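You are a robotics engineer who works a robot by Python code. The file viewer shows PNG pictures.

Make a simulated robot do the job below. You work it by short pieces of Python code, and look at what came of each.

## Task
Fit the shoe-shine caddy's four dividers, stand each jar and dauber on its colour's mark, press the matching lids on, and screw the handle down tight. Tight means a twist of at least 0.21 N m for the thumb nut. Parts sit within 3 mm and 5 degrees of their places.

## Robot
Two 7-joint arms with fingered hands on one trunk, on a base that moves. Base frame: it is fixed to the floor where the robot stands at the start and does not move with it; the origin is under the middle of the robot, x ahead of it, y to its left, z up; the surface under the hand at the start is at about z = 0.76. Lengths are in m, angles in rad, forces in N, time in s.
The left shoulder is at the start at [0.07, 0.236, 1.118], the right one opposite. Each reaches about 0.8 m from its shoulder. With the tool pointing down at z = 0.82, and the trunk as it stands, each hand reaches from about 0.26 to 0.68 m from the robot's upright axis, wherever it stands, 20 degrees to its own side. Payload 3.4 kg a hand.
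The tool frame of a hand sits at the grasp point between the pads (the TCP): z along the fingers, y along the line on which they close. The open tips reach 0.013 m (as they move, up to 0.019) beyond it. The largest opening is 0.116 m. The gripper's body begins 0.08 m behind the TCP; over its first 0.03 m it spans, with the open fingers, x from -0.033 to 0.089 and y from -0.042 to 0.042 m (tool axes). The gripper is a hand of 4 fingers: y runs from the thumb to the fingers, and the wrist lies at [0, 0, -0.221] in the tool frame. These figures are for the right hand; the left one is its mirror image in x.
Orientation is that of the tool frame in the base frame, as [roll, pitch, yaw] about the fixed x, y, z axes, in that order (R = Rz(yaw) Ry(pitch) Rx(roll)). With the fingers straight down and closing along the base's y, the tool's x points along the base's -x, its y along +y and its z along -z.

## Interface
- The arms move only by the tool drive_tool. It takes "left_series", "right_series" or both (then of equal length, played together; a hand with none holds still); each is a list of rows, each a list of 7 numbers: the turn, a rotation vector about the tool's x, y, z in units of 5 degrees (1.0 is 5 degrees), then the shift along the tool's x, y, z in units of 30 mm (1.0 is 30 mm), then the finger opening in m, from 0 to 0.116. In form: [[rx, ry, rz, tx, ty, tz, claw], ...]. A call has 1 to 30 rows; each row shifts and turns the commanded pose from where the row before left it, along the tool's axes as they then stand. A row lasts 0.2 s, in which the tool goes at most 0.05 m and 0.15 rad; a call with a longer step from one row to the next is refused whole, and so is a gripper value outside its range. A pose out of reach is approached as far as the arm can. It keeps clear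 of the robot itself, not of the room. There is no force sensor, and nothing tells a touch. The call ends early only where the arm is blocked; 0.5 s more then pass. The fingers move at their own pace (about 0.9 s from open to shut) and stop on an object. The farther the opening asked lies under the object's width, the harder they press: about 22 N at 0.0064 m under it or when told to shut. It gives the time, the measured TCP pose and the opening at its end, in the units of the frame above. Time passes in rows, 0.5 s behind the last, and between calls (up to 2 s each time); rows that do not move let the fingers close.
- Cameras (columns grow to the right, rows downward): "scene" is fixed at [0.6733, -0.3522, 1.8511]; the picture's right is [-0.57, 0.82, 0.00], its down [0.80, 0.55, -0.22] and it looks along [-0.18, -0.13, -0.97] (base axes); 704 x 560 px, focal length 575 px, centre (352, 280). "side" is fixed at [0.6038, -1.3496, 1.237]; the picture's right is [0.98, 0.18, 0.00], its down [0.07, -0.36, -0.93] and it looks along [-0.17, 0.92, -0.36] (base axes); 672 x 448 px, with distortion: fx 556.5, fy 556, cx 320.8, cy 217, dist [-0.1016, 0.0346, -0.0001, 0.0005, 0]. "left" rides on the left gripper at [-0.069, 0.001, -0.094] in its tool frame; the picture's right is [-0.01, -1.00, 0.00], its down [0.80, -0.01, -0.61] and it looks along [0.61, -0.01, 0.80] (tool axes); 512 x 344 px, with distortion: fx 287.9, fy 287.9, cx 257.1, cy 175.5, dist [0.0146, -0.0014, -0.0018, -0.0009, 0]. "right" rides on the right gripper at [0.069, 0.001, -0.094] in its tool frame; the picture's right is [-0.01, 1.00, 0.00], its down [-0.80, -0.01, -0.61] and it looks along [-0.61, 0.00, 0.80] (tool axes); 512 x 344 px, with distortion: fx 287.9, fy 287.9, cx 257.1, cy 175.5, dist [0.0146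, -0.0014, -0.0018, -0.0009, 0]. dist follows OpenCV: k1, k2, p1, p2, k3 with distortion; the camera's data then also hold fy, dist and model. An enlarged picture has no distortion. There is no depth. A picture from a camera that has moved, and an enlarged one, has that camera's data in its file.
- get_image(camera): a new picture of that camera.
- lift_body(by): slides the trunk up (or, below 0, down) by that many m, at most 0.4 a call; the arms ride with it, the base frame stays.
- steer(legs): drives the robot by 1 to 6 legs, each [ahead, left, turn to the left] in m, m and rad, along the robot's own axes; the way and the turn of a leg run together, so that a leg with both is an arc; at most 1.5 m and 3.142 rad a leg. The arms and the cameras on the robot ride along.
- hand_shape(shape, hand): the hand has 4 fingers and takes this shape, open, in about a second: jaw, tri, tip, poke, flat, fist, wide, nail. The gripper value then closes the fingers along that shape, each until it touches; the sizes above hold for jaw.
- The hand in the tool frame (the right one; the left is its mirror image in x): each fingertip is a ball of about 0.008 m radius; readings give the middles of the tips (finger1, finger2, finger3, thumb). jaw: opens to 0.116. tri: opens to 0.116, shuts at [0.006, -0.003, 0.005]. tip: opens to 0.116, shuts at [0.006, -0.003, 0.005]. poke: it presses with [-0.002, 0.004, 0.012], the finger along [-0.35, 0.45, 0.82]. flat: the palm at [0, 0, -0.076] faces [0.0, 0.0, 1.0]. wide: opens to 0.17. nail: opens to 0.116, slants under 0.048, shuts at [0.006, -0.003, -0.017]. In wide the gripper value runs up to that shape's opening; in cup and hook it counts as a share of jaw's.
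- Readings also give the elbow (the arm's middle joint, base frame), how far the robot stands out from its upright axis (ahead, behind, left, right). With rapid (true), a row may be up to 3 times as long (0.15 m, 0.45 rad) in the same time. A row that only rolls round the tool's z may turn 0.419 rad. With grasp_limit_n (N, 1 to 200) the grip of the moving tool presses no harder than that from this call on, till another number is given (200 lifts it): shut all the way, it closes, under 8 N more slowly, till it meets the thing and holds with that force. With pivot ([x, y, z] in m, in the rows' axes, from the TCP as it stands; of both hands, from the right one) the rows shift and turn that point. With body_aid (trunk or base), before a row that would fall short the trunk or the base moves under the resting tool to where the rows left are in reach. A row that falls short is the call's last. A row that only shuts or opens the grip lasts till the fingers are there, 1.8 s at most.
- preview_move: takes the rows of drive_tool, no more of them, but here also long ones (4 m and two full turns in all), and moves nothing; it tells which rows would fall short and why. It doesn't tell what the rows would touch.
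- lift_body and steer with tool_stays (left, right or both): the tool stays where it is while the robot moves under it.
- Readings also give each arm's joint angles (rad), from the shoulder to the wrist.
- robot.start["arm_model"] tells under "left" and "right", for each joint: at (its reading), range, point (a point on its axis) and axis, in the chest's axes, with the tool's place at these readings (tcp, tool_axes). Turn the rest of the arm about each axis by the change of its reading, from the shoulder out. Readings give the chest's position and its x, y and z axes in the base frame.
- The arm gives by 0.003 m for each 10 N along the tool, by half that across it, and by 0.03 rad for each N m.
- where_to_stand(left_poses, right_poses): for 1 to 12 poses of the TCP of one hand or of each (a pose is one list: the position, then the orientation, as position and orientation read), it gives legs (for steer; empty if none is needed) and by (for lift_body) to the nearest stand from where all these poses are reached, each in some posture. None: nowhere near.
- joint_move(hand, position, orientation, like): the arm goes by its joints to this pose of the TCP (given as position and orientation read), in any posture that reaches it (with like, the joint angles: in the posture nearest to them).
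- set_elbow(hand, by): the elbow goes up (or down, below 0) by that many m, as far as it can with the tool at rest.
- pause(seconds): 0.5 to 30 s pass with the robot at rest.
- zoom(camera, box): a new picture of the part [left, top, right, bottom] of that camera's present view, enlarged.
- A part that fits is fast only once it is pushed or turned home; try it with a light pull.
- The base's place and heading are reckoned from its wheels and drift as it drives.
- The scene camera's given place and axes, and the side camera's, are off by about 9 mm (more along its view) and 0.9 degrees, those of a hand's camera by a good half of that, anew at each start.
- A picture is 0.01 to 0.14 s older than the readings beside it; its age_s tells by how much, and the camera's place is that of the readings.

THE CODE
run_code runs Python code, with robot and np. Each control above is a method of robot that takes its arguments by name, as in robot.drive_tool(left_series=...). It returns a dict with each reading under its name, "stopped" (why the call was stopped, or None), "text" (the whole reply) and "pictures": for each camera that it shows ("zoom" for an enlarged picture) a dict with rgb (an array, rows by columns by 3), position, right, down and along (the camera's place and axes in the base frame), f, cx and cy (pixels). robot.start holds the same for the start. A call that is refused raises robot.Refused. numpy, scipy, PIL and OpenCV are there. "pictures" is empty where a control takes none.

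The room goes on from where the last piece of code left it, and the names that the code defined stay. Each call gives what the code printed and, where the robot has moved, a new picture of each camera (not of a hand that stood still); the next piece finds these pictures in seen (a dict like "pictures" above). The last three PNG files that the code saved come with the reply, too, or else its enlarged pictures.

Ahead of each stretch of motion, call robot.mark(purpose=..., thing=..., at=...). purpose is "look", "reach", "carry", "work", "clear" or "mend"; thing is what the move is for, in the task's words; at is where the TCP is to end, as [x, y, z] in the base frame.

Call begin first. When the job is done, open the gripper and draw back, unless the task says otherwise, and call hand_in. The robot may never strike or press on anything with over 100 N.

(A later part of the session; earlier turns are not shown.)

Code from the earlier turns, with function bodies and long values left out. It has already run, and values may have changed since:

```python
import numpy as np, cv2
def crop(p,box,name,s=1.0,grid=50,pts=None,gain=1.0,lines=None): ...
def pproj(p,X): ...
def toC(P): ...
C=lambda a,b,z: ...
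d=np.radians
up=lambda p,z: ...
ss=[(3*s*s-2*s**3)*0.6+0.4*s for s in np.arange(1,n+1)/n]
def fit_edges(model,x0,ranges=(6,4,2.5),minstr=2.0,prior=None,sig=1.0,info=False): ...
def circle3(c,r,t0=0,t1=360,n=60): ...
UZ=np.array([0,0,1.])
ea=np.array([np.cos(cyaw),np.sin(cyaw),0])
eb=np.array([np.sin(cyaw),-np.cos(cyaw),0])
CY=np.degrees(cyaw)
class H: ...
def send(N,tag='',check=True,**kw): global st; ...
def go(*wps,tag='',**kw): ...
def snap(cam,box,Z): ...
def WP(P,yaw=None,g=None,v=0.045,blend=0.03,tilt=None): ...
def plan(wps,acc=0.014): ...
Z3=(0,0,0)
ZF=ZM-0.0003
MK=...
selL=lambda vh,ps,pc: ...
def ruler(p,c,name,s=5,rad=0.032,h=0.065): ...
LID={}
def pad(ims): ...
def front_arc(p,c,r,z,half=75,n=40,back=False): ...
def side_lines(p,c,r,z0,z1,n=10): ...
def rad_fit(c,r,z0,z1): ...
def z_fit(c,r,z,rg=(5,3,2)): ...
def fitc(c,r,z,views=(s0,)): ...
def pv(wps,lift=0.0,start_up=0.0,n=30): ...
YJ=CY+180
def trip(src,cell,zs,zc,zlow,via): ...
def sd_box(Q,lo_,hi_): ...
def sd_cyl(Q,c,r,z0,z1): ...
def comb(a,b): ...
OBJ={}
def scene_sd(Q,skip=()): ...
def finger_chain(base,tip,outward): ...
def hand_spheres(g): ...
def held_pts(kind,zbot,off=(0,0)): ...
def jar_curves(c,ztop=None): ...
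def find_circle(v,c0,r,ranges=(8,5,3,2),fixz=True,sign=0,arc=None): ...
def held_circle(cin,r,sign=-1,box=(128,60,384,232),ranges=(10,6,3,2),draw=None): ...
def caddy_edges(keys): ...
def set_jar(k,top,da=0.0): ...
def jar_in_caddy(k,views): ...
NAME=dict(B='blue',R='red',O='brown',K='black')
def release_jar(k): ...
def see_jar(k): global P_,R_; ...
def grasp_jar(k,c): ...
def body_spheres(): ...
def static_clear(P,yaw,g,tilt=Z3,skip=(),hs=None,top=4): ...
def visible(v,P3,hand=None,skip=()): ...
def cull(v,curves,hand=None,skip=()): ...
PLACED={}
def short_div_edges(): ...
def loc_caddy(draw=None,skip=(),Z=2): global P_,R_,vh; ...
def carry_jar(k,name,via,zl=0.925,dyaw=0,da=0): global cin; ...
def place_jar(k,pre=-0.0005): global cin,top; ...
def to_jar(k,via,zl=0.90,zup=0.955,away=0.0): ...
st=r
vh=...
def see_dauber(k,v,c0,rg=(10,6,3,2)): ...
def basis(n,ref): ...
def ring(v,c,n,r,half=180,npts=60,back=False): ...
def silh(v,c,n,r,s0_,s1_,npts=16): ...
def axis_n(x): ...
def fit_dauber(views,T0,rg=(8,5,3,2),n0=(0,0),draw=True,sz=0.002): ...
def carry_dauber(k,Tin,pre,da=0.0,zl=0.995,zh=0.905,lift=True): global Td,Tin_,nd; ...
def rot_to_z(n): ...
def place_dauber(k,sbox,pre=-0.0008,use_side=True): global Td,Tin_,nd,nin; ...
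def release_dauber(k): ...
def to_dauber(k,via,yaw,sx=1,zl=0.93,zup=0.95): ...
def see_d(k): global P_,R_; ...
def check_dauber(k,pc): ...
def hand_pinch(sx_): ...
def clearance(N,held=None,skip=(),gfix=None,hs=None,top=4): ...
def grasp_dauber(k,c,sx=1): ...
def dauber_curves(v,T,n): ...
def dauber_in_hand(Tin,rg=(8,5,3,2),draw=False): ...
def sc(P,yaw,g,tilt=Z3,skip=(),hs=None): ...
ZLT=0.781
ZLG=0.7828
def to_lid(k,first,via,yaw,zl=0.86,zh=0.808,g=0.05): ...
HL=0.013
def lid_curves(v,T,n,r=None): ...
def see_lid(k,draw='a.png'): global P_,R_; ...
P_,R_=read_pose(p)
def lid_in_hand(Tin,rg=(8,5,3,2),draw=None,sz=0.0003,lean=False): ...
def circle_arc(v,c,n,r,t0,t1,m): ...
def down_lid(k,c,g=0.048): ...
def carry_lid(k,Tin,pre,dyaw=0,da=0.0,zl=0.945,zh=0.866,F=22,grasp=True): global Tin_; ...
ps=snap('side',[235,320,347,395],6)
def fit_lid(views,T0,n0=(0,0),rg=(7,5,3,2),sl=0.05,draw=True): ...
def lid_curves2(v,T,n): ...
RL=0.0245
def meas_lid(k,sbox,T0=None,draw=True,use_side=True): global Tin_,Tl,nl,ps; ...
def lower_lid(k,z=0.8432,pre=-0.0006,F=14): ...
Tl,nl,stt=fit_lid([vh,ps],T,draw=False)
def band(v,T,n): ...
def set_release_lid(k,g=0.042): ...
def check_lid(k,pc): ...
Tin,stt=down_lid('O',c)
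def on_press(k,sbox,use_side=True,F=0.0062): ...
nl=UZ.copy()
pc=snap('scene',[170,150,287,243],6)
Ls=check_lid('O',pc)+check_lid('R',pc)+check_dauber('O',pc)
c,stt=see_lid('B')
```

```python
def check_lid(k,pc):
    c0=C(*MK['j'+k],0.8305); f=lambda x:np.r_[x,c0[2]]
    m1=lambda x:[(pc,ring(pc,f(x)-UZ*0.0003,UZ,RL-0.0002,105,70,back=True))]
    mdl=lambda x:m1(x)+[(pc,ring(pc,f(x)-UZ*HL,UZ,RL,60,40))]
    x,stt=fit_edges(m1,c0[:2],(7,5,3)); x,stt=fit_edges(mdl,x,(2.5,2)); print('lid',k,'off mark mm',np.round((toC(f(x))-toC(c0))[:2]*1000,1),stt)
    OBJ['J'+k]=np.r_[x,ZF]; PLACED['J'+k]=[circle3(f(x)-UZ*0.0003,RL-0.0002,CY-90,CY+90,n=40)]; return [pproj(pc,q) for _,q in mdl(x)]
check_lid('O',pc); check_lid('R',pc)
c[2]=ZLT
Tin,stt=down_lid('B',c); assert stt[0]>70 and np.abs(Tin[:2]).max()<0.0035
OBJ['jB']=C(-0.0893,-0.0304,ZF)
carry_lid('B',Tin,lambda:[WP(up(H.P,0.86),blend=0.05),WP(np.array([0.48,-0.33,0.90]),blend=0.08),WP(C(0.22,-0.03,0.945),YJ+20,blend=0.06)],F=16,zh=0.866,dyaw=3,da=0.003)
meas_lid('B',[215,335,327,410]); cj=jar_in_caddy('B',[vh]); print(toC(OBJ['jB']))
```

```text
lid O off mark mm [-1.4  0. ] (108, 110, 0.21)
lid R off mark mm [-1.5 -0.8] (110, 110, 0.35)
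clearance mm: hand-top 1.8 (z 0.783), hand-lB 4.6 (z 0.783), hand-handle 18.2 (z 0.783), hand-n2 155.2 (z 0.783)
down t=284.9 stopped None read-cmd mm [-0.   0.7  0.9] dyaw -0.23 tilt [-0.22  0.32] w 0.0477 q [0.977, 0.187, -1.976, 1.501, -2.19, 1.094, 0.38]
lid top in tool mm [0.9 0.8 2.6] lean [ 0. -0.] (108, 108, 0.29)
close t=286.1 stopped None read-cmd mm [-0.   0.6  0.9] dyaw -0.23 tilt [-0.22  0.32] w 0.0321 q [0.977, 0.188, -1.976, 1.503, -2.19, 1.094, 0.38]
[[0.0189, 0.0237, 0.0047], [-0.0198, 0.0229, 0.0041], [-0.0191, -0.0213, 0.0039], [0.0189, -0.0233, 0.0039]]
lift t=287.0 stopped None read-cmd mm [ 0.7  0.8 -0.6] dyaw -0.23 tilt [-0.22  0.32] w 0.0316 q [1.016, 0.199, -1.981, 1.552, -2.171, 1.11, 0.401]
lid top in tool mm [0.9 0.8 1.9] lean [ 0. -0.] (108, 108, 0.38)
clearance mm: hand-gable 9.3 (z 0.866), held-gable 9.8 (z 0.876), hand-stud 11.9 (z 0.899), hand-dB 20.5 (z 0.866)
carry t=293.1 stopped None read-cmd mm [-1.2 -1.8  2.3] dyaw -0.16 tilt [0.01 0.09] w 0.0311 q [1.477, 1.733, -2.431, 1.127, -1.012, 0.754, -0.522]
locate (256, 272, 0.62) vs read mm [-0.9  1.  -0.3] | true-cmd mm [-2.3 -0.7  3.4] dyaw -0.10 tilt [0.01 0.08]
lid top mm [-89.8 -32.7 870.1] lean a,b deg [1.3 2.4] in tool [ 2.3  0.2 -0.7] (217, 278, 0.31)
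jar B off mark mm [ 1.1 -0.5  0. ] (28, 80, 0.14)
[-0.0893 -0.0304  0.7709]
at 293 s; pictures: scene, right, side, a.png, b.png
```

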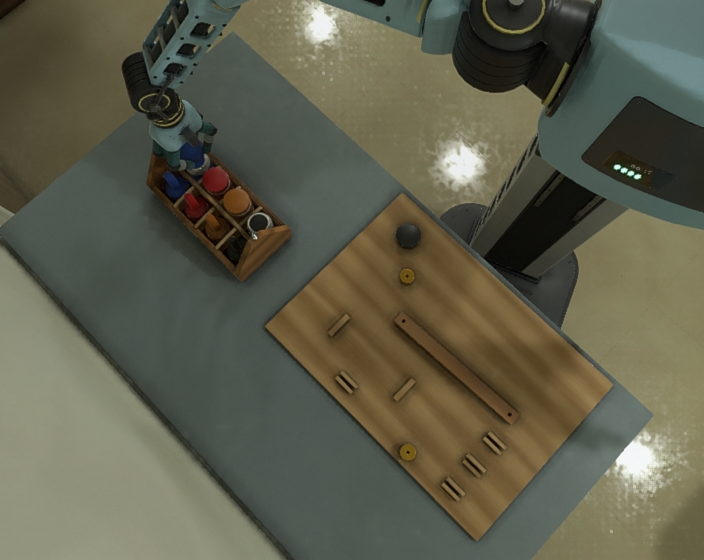

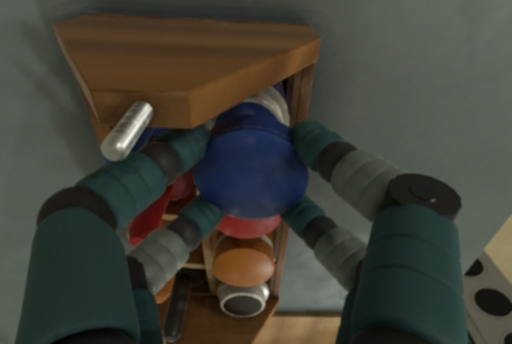

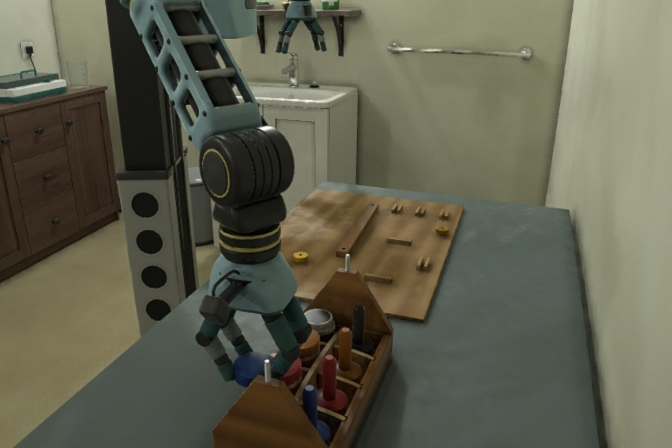

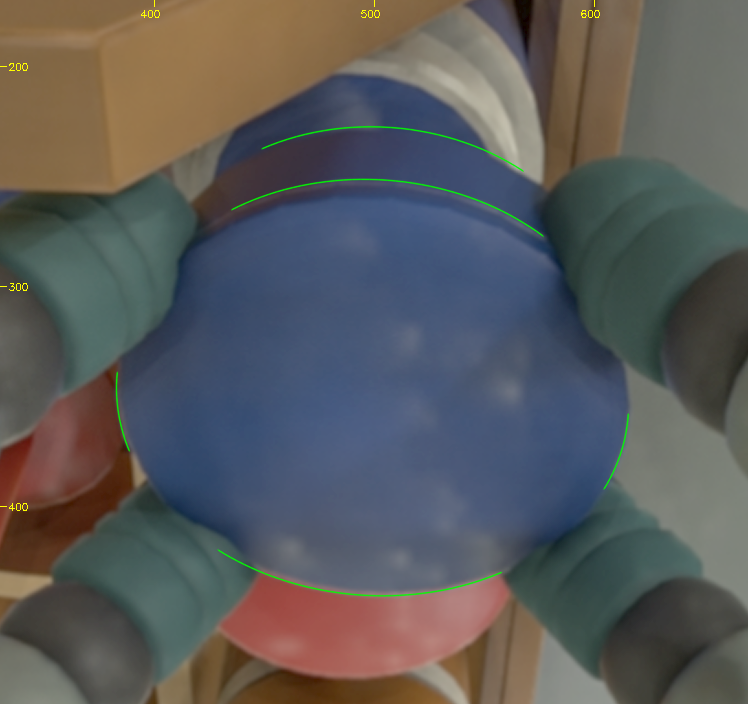

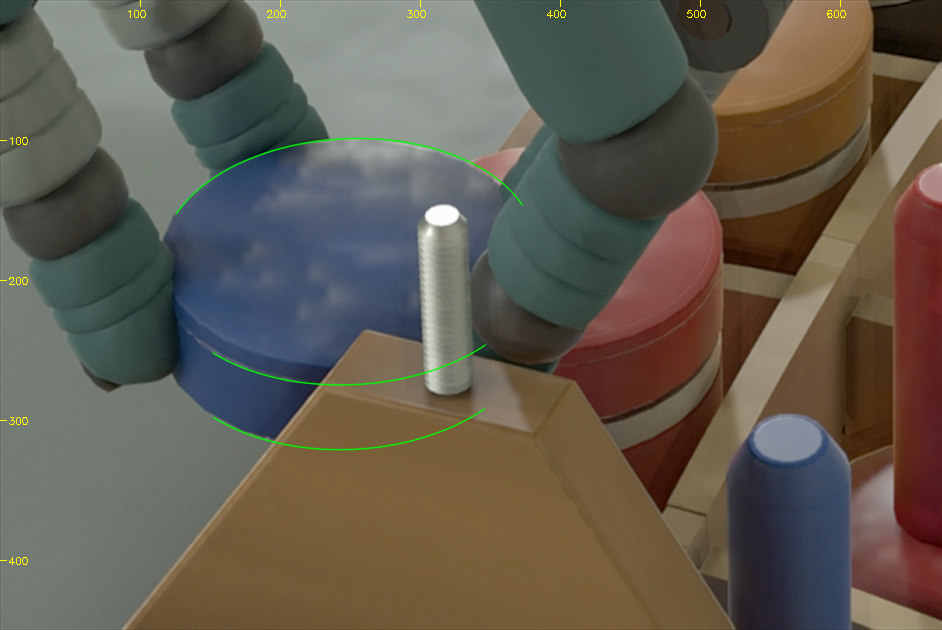

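```python
lower_lid('B',pre=-0.0003); meas_lid('B',[215,345,327,420]); print(st['right_fingertips']); print(static_clear(P_,H.yaw,0.03,H.tilt,skip=('jB',)))
```

```text
clearance mm: hand-gable 6.4 (z 0.843), held-gable 7.3 (z 0.869), hand-stud 7.6 (z 0.843), held-JR 8.9 (z 0.843)
lower t=295.5 stopped None read-cmd mm [ 1.7  0.5 -0.4] dyaw -0.01 tilt [ 1.02 -2.47] w 0.031 q [1.297, 1.559, -2.553, 1.014, -0.476, 0.616, -0.822]
locate (219, 230, 0.72) vs read mm [-0.9  0.2 -0.6] | true-cmd mm [ 1.   0.7 -1. ] dyaw -0.04 tilt [ 1.04 -2.5 ]
lid top mm [-88.3 -29.8 841.8] lean a,b deg [-0.6 -0.3] in tool [ 1.9  0.5 -0.3] (142, 278, 0.25)
[[0.0185, 0.0231, 0.0039], [-0.0195, 0.0211, 0.0047], [-0.0193, -0.0204, 0.0041], [0.019, -0.0225, 0.0034]]
gable 7.1, stud 8.3, dB 9.6, JR 11.0
at 296 s; pictures: scene, right, side, a.png, b.png
```

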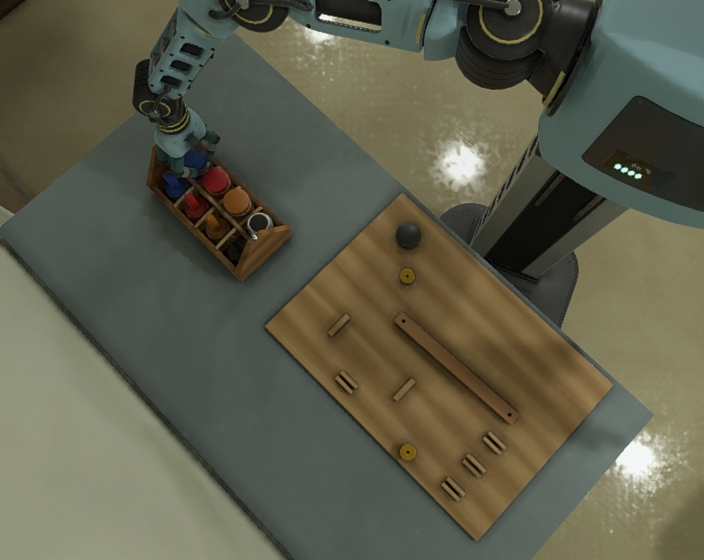

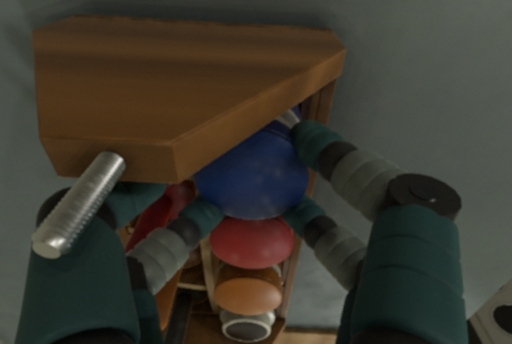

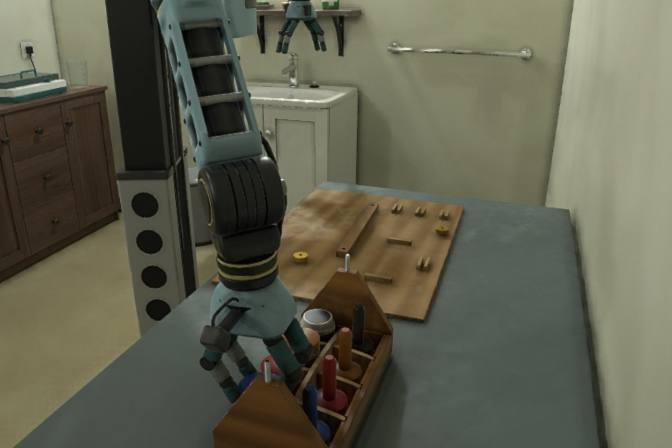

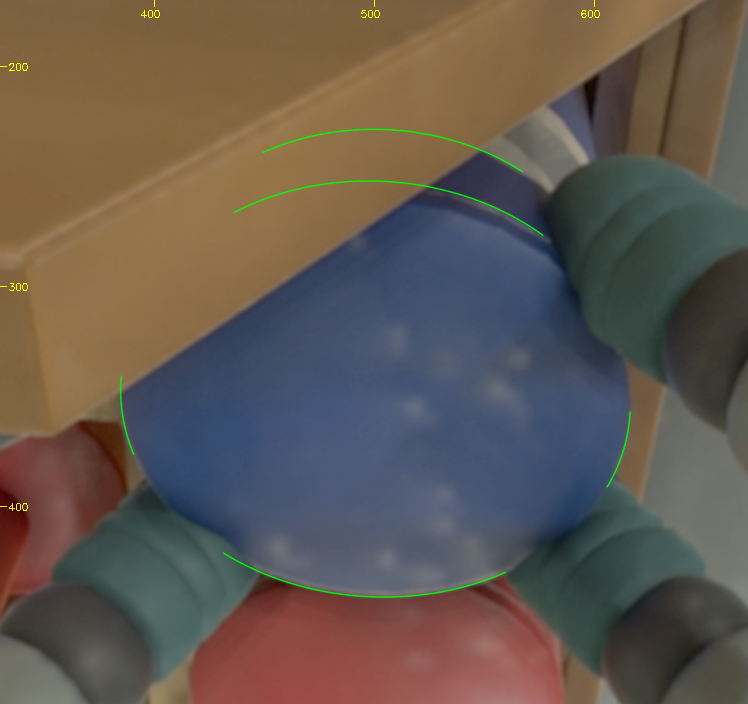

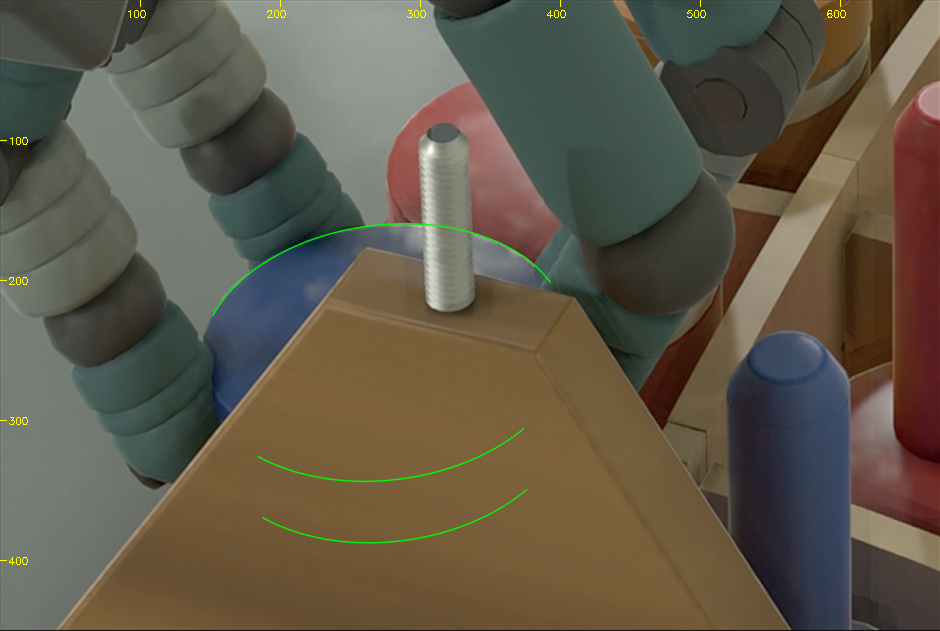

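```python
OBJ['jB']=C(-0.0889,-0.0305,ZF); k='B'; sbox=[215,345,327,420]
PL0=dict(PLACED); PLACED.pop('JR'); PLACED.pop('JO')
dP=up(OBJ['jB'],0.8305)-Tl; dP[:2]*=0.9
robot.mark(purpose='work',thing='blue lid',at=[float(v) for v in H.P+dP])
go(WP(H.P+[dP[0],dP[1],-0.0005],v=0.002,blend=0),WP(H.P+dP-[0,0,0.0012],v=0.004),tag='on',grasp_limit_n=20)
meas_lid(k,sbox,draw=False); assert Tl[2]<0.8322,'lid not down'
over=P_[2]-H.P[2]
go(WP(H.P+[0,0,over-0.0065],v=0.002),tag='press',grasp_limit_n=22)
meas_lid(k,sbox,draw=False); over=P_[2]-H.P[2]; print('force ~',round(over/0.0003,1)); vh0=vh; ps0=ps; pc0=snap('scene',[165,130,235,186],6)
go(WP(H.P+[0,0,over+0.0048],v=0.004),tag='pull',grasp_limit_n=16)
meas_lid(k,sbox,draw=False); pc1=snap('scene',[165,130,235,186],6)
from PIL import Image
def pair(a,b,box,name,s=2,gain=1.5):
    x0,y0,x1,y1=box; im=np.hstack([a['rgb'][y0:y1,x0:x1],b['rgb'][y0:y1,x0:x1]]).astype(float); im=np.clip(im*gain,0,255).astype(np.uint8)
    Image.fromarray(im).resize((int(im.shape[1]*s),int(im.shape[0]*s)),Image.BICUBIC).save(name)
pair(vh0,vh,[480,150,700,400],'a.png',s=2.6,gain=2.0); pair(pc0,pc1,[0,0,pc1['rgb'].shape[1],pc1['rgb'].shape[0]],'b.png',s=1.0); pair(ps0,ps,[0,150,330,450],'c.png',s=1.8)
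```

```text
on t=296.9 stopped None read-cmd mm [ 0.5  0.1 -1.5] dyaw -0.01 tilt [ 1.02 -2.47] w 0.0313 q [1.187, 1.48, -2.571, 0.956, -0.253, 0.599, -0.946]
locate (83, 101, 0.47) vs read mm [-1.1 -0.1  0.8] | true-cmd mm [-0.5  0.5 -0.3] dyaw -0.03 tilt [ 0.99 -2.48]
lid top mm [-87.6 -32.6 828.1] lean a,b deg [-3.5 -0.9] in tool [0.2 1.2 1.6] (117, 278, 0.33)
press t=298.3 stopped None read-cmd mm [0.9 0.7 4.2] dyaw -0.29 tilt [ 0.47 -2.58] w 0.0319 q [1.054, 1.477, -2.435, 0.942, -0.26, 0.593, -0.941]
locate (70, 105, 0.54) vs read mm [-1.3  0.8 -0.6] | true-cmd mm [-0.7  2.3  4. ] dyaw -0.28 tilt [ 0.5 -2.7]
lid top mm [-86.9 -32.7 827.4] lean a,b deg [-1.   0.8] in tool [ 1.2  0.8 -0.1] (119, 278, 0.46)
force ~ 13.5
pull t=299.5 stopped None read-cmd mm [ 0.4  1.3 -2.1] dyaw -0.12 tilt [ 0.77 -2.56] w 0.031 q [1.107, 1.517, -2.428, 0.986, -0.365, 0.593, -0.883]
locate (95, 110, 0.53) vs read mm [-0.8  0.5  0.1] | true-cmd mm [-0.4  1.4 -0.4] dyaw -0.14 tilt [ 0.81 -2.6 ]
lid top mm [-87.2 -32.4 830.6] lean a,b deg [-3.  -1.2] in tool [0.7 1.  1.2] (109, 278, 0.24)
at 300 s; pictures: scene, right, side, a.png, b.png, c.png
```

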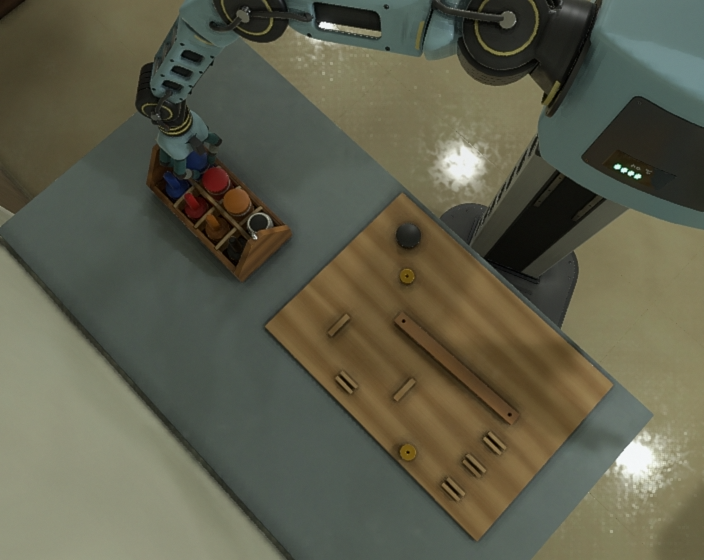

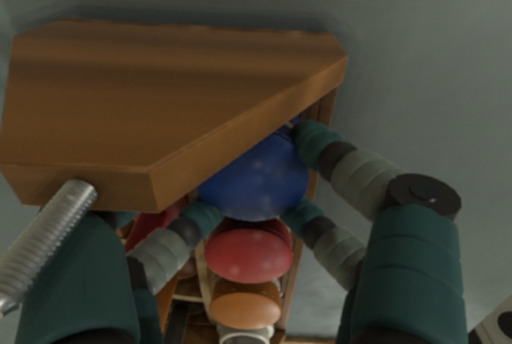

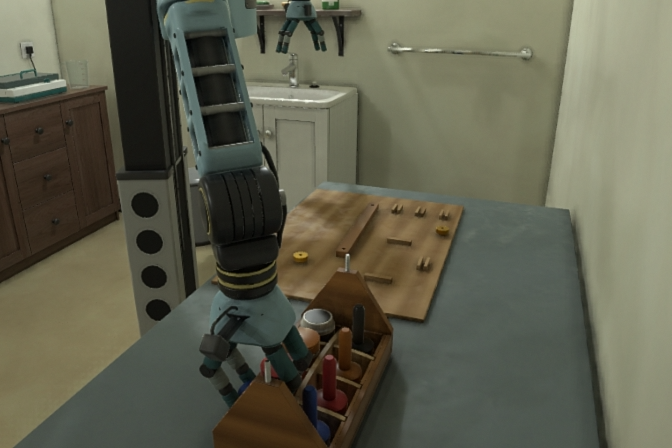

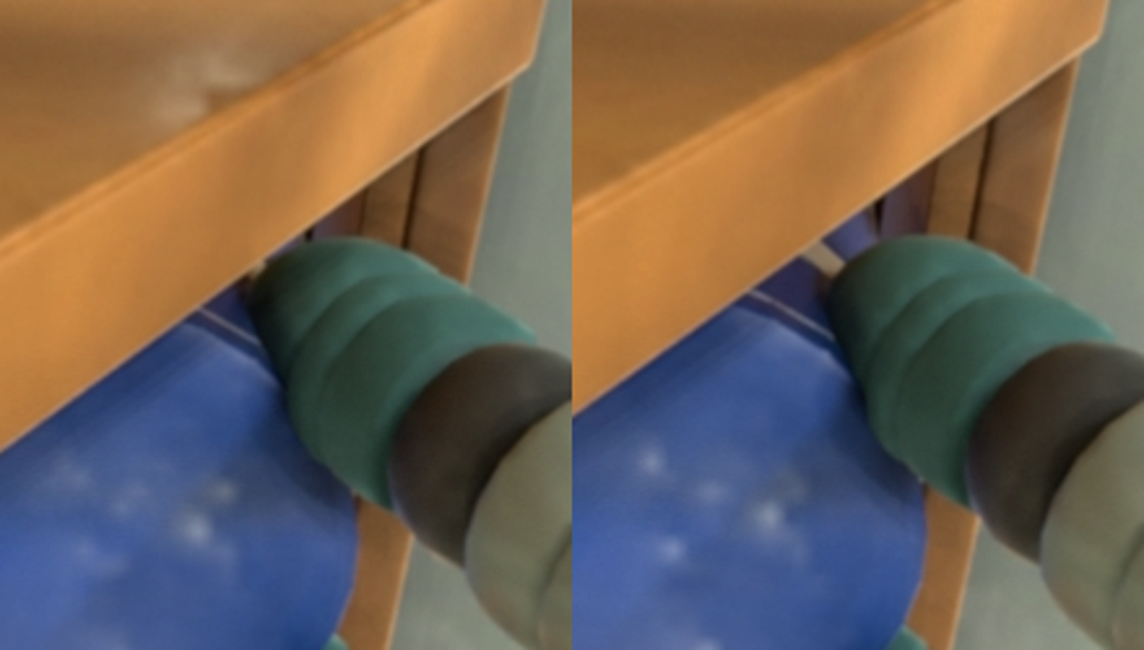

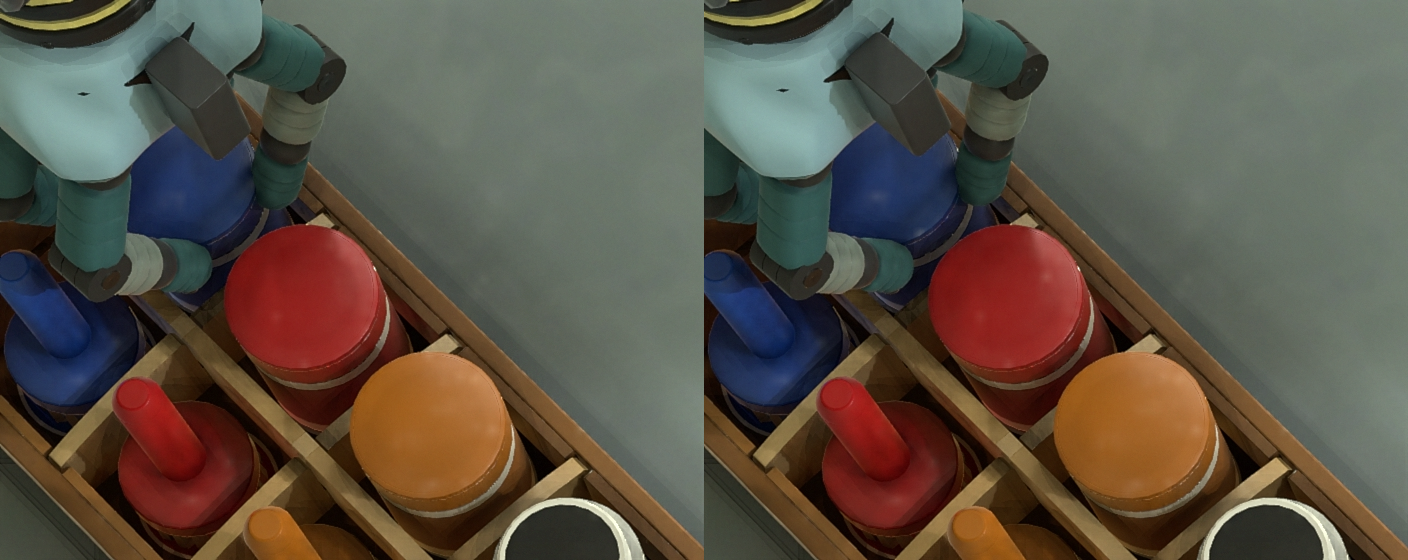

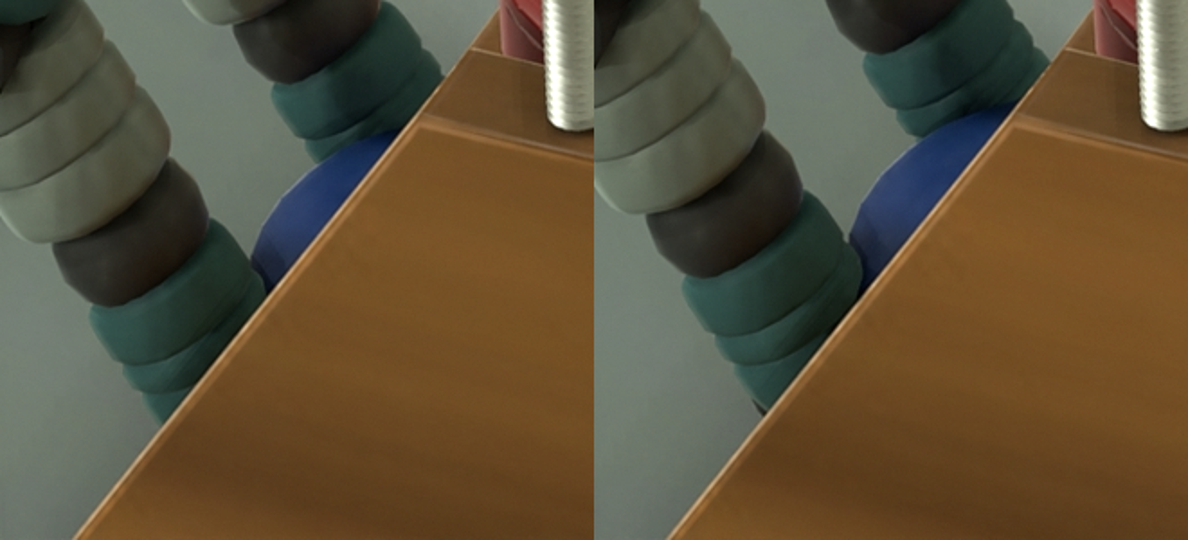

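```python
def curvesB(v,T,n):
    if v['cam']=='right': return [ring(v,T-n*0.0003,n,RL-0.0002,38,40,back=True),circle_arc(v,T-n*0.0003,n,RL-0.0001,sg*82,sg*105,14)]
    if v['cam']=='side': return [circle_arc(v,T-n*0.0003,n,RL-0.0002,ss*100,ss*150,30)]
    return [ring(v,T-n*HL,n,RL,27,30),ring(v,T-n*0.0003,n,RL-0.0003,30,30),ring(v,T-n*0.0200,n,0.0238,20,20)]
T0=C(-0.089,-0.031,0.833)
sg=1 if pproj(vh,circle_arc(vh,T0,UZ,RL,90,91,2))[0,0]>512 else -1
ss=1 if pproj(ps,circle_arc(ps,T0,UZ,RL,120,121,2))[0,0]<pproj(ps,T0[None])[0,0] else -1
for nm,vs,z in (('pressed',[vh0,ps0,pc0],0.8305),('pulled',[vh,ps,pc1],0.833)):
    mdl=lambda x:[(v,c_) for v in vs for c_ in curvesB(v,x[:3],axis_n(x[3:]))]
    x,stt=fit_edges(mdl,np.r_[up(T0,z),0,0],(4,3,2),prior=lambda x:x[3:]/0.01); n=axis_n(x[3:]); print(nm,np.round(toC(x[:3])*1000,1),np.round(np.degrees([n@ea,n@eb]),1),stt)
crop(pc1,[110,110,340,320],'a.png',s=4,gain=1.8,lines=[pproj(pc1,c_) for c_ in curvesB(pc1,x[:3],n)])
crop(vh,[330,170,670,490],'b.png',s=2.2,gain=1.6,lines=[pproj(vh,c_) for c_ in curvesB(vh,x[:3],n)])
pair(pc0,pc1,[170,170,320,300],'c.png',s=4,gain=2.2)
```

```text
pressed [-89.  -31.1 830.6] [-0.  -0.9] (131, 164, 0.45)
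pulled [-88.3 -30.9 832.6] [-0.3 -0. ] (136, 164, 0.47)
at 300 s; pictures: a.png, b.png, c.png
```

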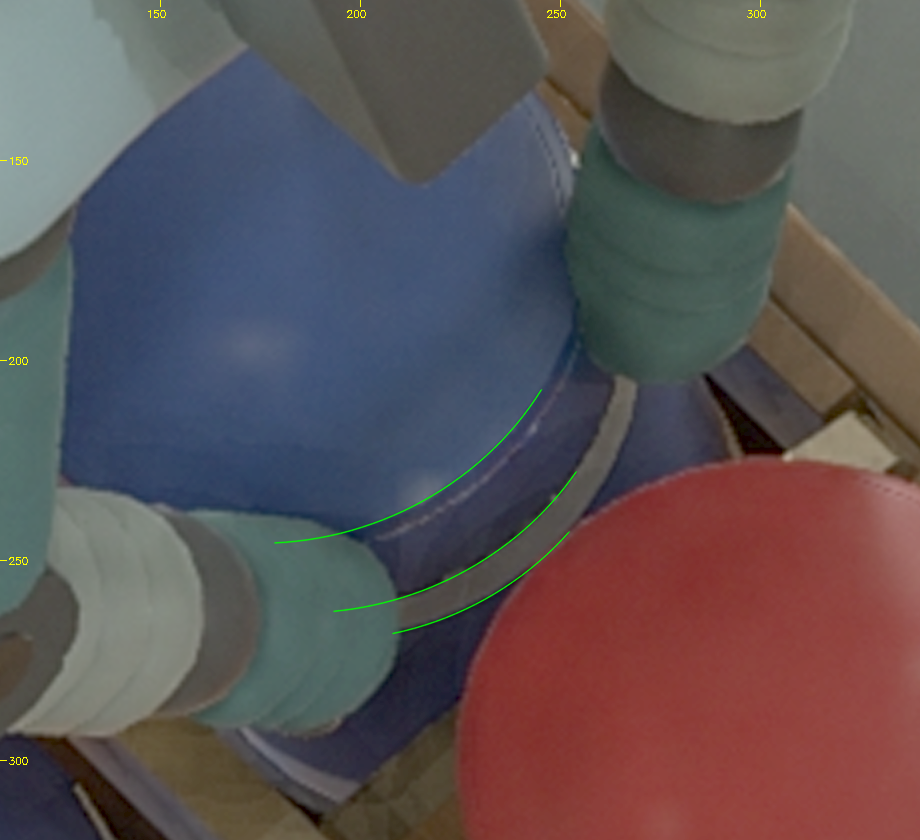

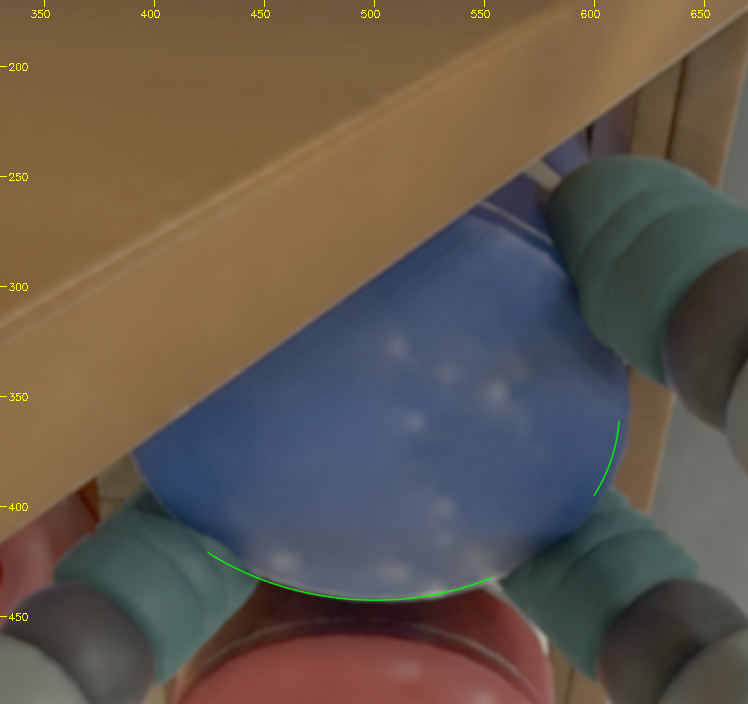

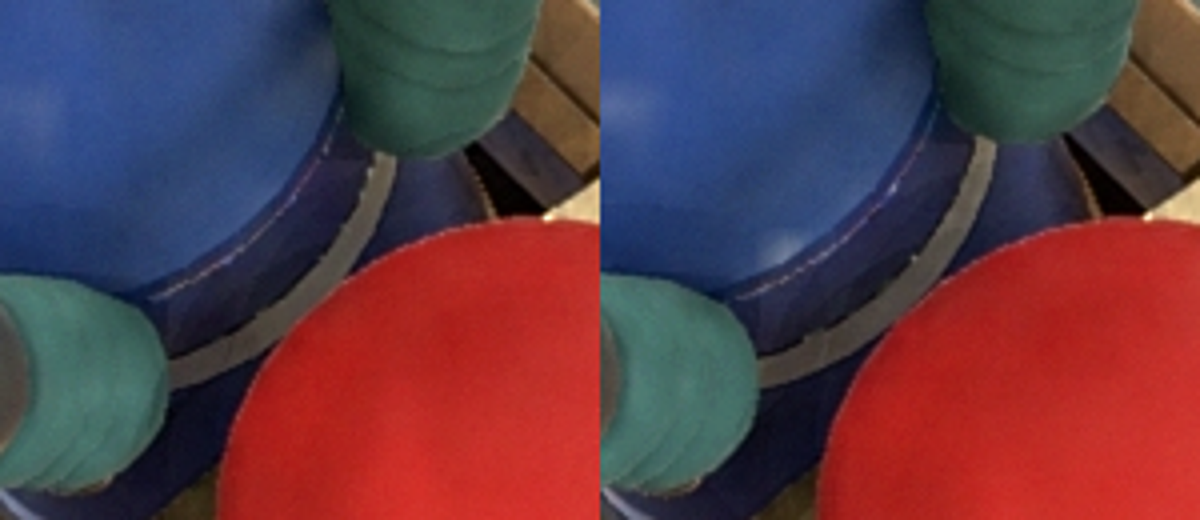

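```python
Tl=C(-0.0884,-0.0312,0.8328); PLACED.update({'JR':PL0['JR'],'JO':PL0['JO']})
set_release_lid('B',g=0.041)
to_lid('K',[WP(up(H.P,0.85),v=0.015,blend=0.004),WP(up(H.P,0.935)+ea*0.006,blend=0.03,tilt=Z3)],[C(0.10,-0.06,0.935),np.array([0.40,-0.575,0.875])],YJ,zl=0.828,zh=0.806)
pc=snap('scene',[140,125,257,218],6); Ls=check_lid('B',pc)+check_lid('R',pc)+check_dauber('B',pc); crop(pc,[0,0,pc['rgb'].shape[1],pc['rgb'].shape[0]],'b.png',s=1.3,gain=1.4,lines=Ls)
c,stt=see_lid('K')
```

```text
set t=300.6 stopped None read-cmd mm [ 2.7  2.  -0.6] dyaw -0.12 tilt [ 0.66 -2.54] w 0.0307 q [1.077, 1.494, -2.431, 0.96, -0.309, 0.595, -0.915]
open t=302.0 stopped None read-cmd mm [ 1.3  2.4 -0.8] dyaw -0.18 tilt [ 0.77 -2.56] w 0.0405 q [1.075, 1.491, -2.431, 0.958, -0.304, 0.597, -0.916]
clearance mm: hand-JB 0.9 (z 0.832), hand-gable 4.5 (z 0.832), hand-dB 5.8 (z 0.832), hand-stud 5.8 (z 0.832)
Traceback (most recent call last):
  File "code119", line 3, in <module>
    to_lid('K',[WP(up(H.P,0.85),v=0.015,blend=0.004),WP(up(H.P,0.935)+ea*0.006,blend=0.03,tilt=Z3)],[C(0.10,-0.06,0.935),np.array([0.40,-0.575,0.875])],YJ,zl=0.828,zh=0.806)
    ~~~~~~^^^^^^^^^^^^^^^^^^^^^^^^^^^^^^^^^^^^^^^^^^^^^^^^^^^^^^^^^^^^^^^^^^^^^^^^^^^^^^^^^^^^^^^^^^^^^^^^^^^^^^^^^^^^^^^^^^^^^^^^^^^^^^^^^^^^^^^^^^^^^^^^^^^^^^^^^^^^^^^^^^^
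  File "code99", line 5, in to_lid
    m=clearance(N); assert m>0.001; send(N,'pre l'+k)
                           ^^^^^^^
AssertionError
at 302 s; pictures: scene, right, side
```

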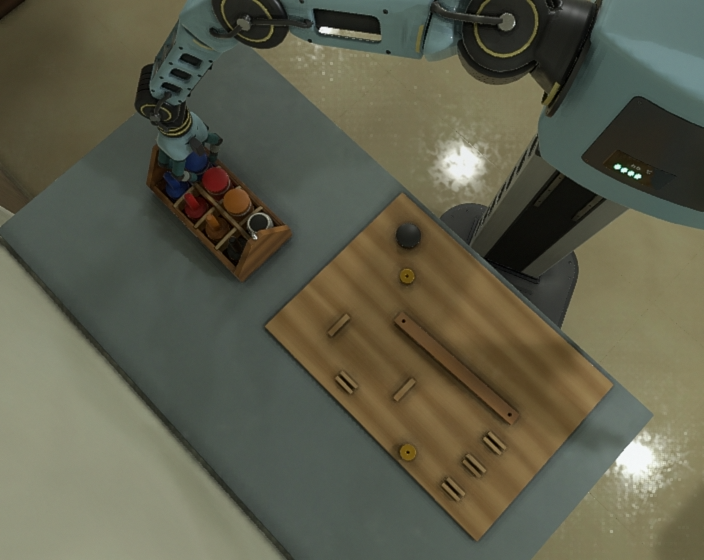

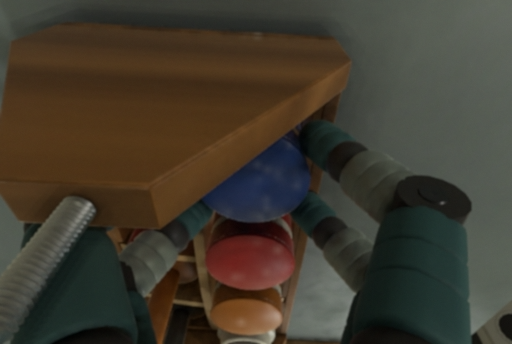

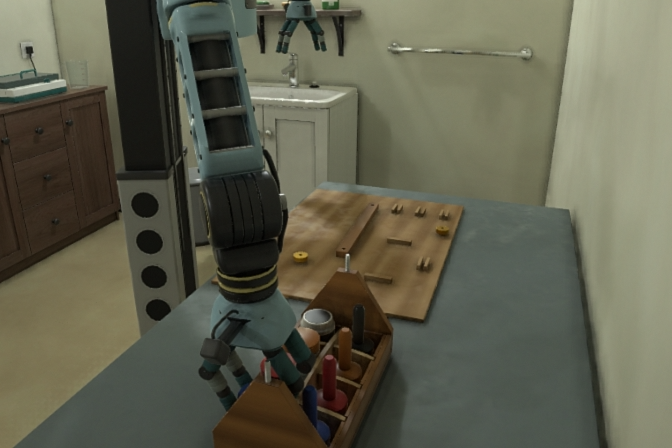

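```python
robot.mark(purpose='reach',thing='black lid',at=[float(LID['K'][0]),float(LID['K'][1]),ZLG])
wps=[WP(H.P+[0,0,0.002],g=0.046,v=0.002,blend=0),WP(up(H.P,0.85),v=0.012,blend=0.004),WP(up(H.P,0.935)+ea*0.006,blend=0.03,tilt=Z3),WP(C(0.10,-0.06,0.935),blend=0.07),WP(np.array([0.40,-0.575,0.875]),blend=0.07),WP(up(LID['K'],0.828),YJ,g=0.05,blend=0.02),WP(up(LID['K'],0.806),v=0.02)]
N=plan(wps); m=clearance(N,top=5); print(np.round(N[:4],4)); assert m>0.0005
send(N,'pre lK')
pc=snap('scene',[140,125,257,218],6); Ls=check_lid('B',pc)+check_lid('R',pc)+check_dauber('B',pc); crop(pc,[0,0,pc['rgb'].shape[1],pc['rgb'].shape[0]],'b.png',s=1.3,gain=1.4,lines=Ls)
c,stt=see_lid('K')
```

```text
clearance mm: hand-JB 1.5 (z 0.829), hand-stud 3.5 (z 0.829), hand-gable 4.3 (z 0.829), hand-dB 4.6 (z 0.831), hand-longdiv 8.0 (z 0.829)
[[  0.4482  -0.8744   0.8307 262.8127   0.015   -0.0445   0.       0.046 ]
 [  0.4482  -0.8744   0.8389 262.8127   0.015   -0.0445   0.       0.046 ]
 [  0.4482  -0.8744   0.8495 262.8127   0.0149  -0.0441   0.       0.046 ]
 [  0.4483  -0.8737   0.8603 262.8127   0.0132  -0.0391   0.       0.046 ]]
pre lK t=307.1 stopped None read-cmd mm [2.5 2.1 0.4] dyaw -0.02 tilt [-0.08  0.22] w 0.0486 q [-0.127, 1.274, -1.197, 2.243, -2.862, 0.991, 1.693]
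lid B off mark mm [-0.2 -0.2] (110, 110, 0.38)
lid R off mark mm [-1.5 -0.8] (110, 110, 0.38)
dauber B off mark mm [ 0.2 -1.3] (121, 132, 0.33)
lid seen vs known mm [ 0.9 -0.1 -0.4] (110, 110, 0.23)
at 307 s; pictures: scene, right, side, b.png, a.png
```

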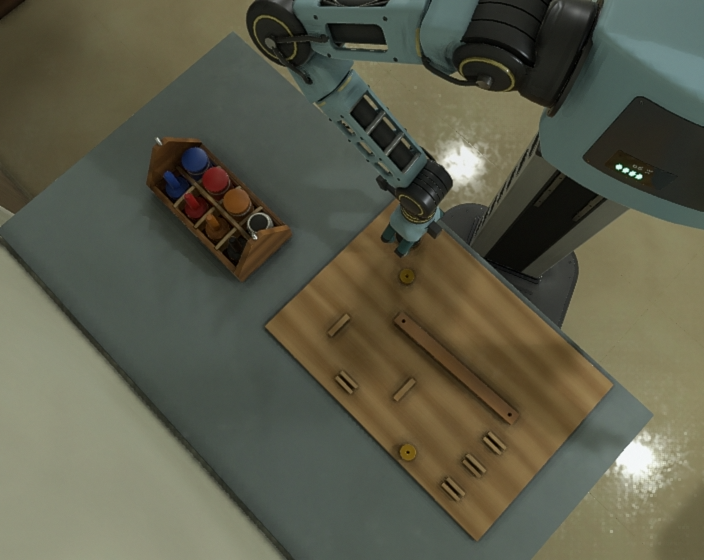

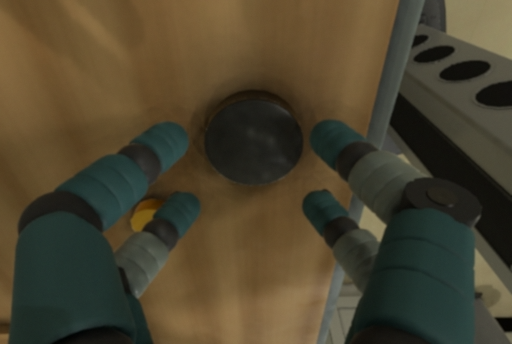

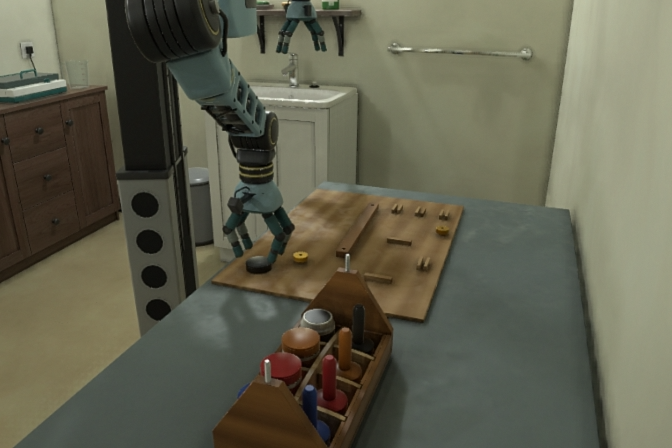

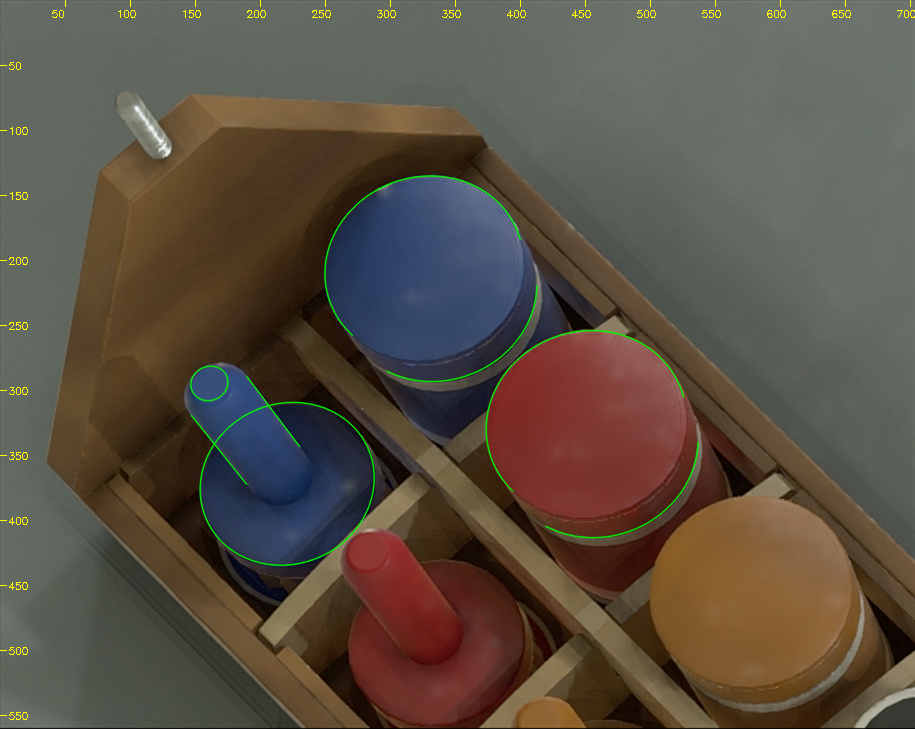

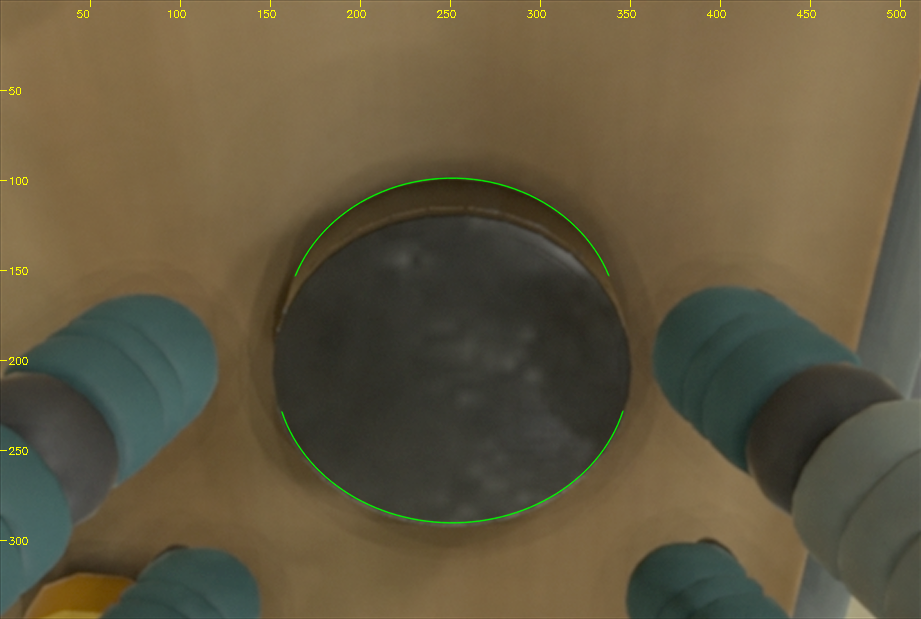

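```python
c[2]=ZLT
Tin,stt=down_lid('K',c); assert stt[0]>70 and np.abs(Tin[:2]).max()<0.0035
OBJ['jK']=C(0.0899,-0.0299,ZF)
carry_lid('K',Tin,lambda:[WP(up(H.P,0.815),blend=0.015),WP(np.array([0.39,-0.57,0.885]),blend=0.06),WP(C(0.12,-0.07,0.925),blend=0.03)],F=16,zh=0.866,zl=0.925,dyaw=-3,da=-0.002)
meas_lid('K',[265,275,377,350]); cj=jar_in_caddy('K',[vh]); print(toC(OBJ['jK']))
```

```text
clearance mm: hand-top 1.8 (z 0.783), hand-lK 3.9 (z 0.783), hand-n1 22.1 (z 0.783), hand-handle 98.7 (z 0.783)
down t=308.3 stopped None read-cmd mm [0.4 1.5 0.1] dyaw -0.25 tilt [-0.35  0.62] w 0.0476 q [-0.323, 1.182, -0.988, 2.149, -2.864, 0.979, 1.588]
lid top in tool mm [-0.2  0.3  1.7] lean [-0.  0.] (108, 108, 0.3)
close t=309.1 stopped None read-cmd mm [0.9 1.5 0.6] dyaw -0.14 tilt [-0.36  0.57] w 0.03 q [-0.323, 1.182, -0.988, 2.15, -2.866, 0.981, 1.59]
[[0.0191, 0.0249, 0.0053], [-0.019, 0.0267, 0.0042], [-0.0189, -0.0246, 0.005], [0.0186, -0.0243, 0.0046]]
lift t=310.6 stopped None read-cmd mm [ 0.7  0.9 -0.2] dyaw -0.37 tilt [-0.17  0.65] w 0.0301 q [-0.379, 1.21, -0.927, 2.208, -2.857, 1.004, 1.588]
lid top in tool mm [-0.6  0.5 -1.6] lean [ 0. -0.] (105, 108, 0.25)
clearance mm: hand-gable 7.7 (z 0.866), held-gable 8.5 (z 0.873), hand-stud 9.9 (z 0.915), hand-top 20.9 (z 0.802)
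carry t=314.0 stopped None read-cmd mm [-3.5 -1.8 -2. ] dyaw -0.12 tilt [-0.38  0.13] w 0.0282 q [-1.072, 2.288, -0.541, 1.777, -2.265, -0.18, 1.751]
locate (187, 189, 0.42) vs read mm [-0.8  0.9 -0.3] | true-cmd mm [-3.8 -0.5 -2.3] dyaw -0.16 tilt [-0.32  0.11]
lid top mm [ 86.7 -33.7 867. ] lean a,b deg [-0.8 -0.5] in tool [ 0.1  0.1 -3.3] (239, 278, 0.31)
jar K off mark mm [ 0.3 -0.  -0. ] (29, 80, 0.12)
[ 0.0899 -0.0299  0.7709]
at 314 s; pictures: scene, right, side, a.png, b.png
```

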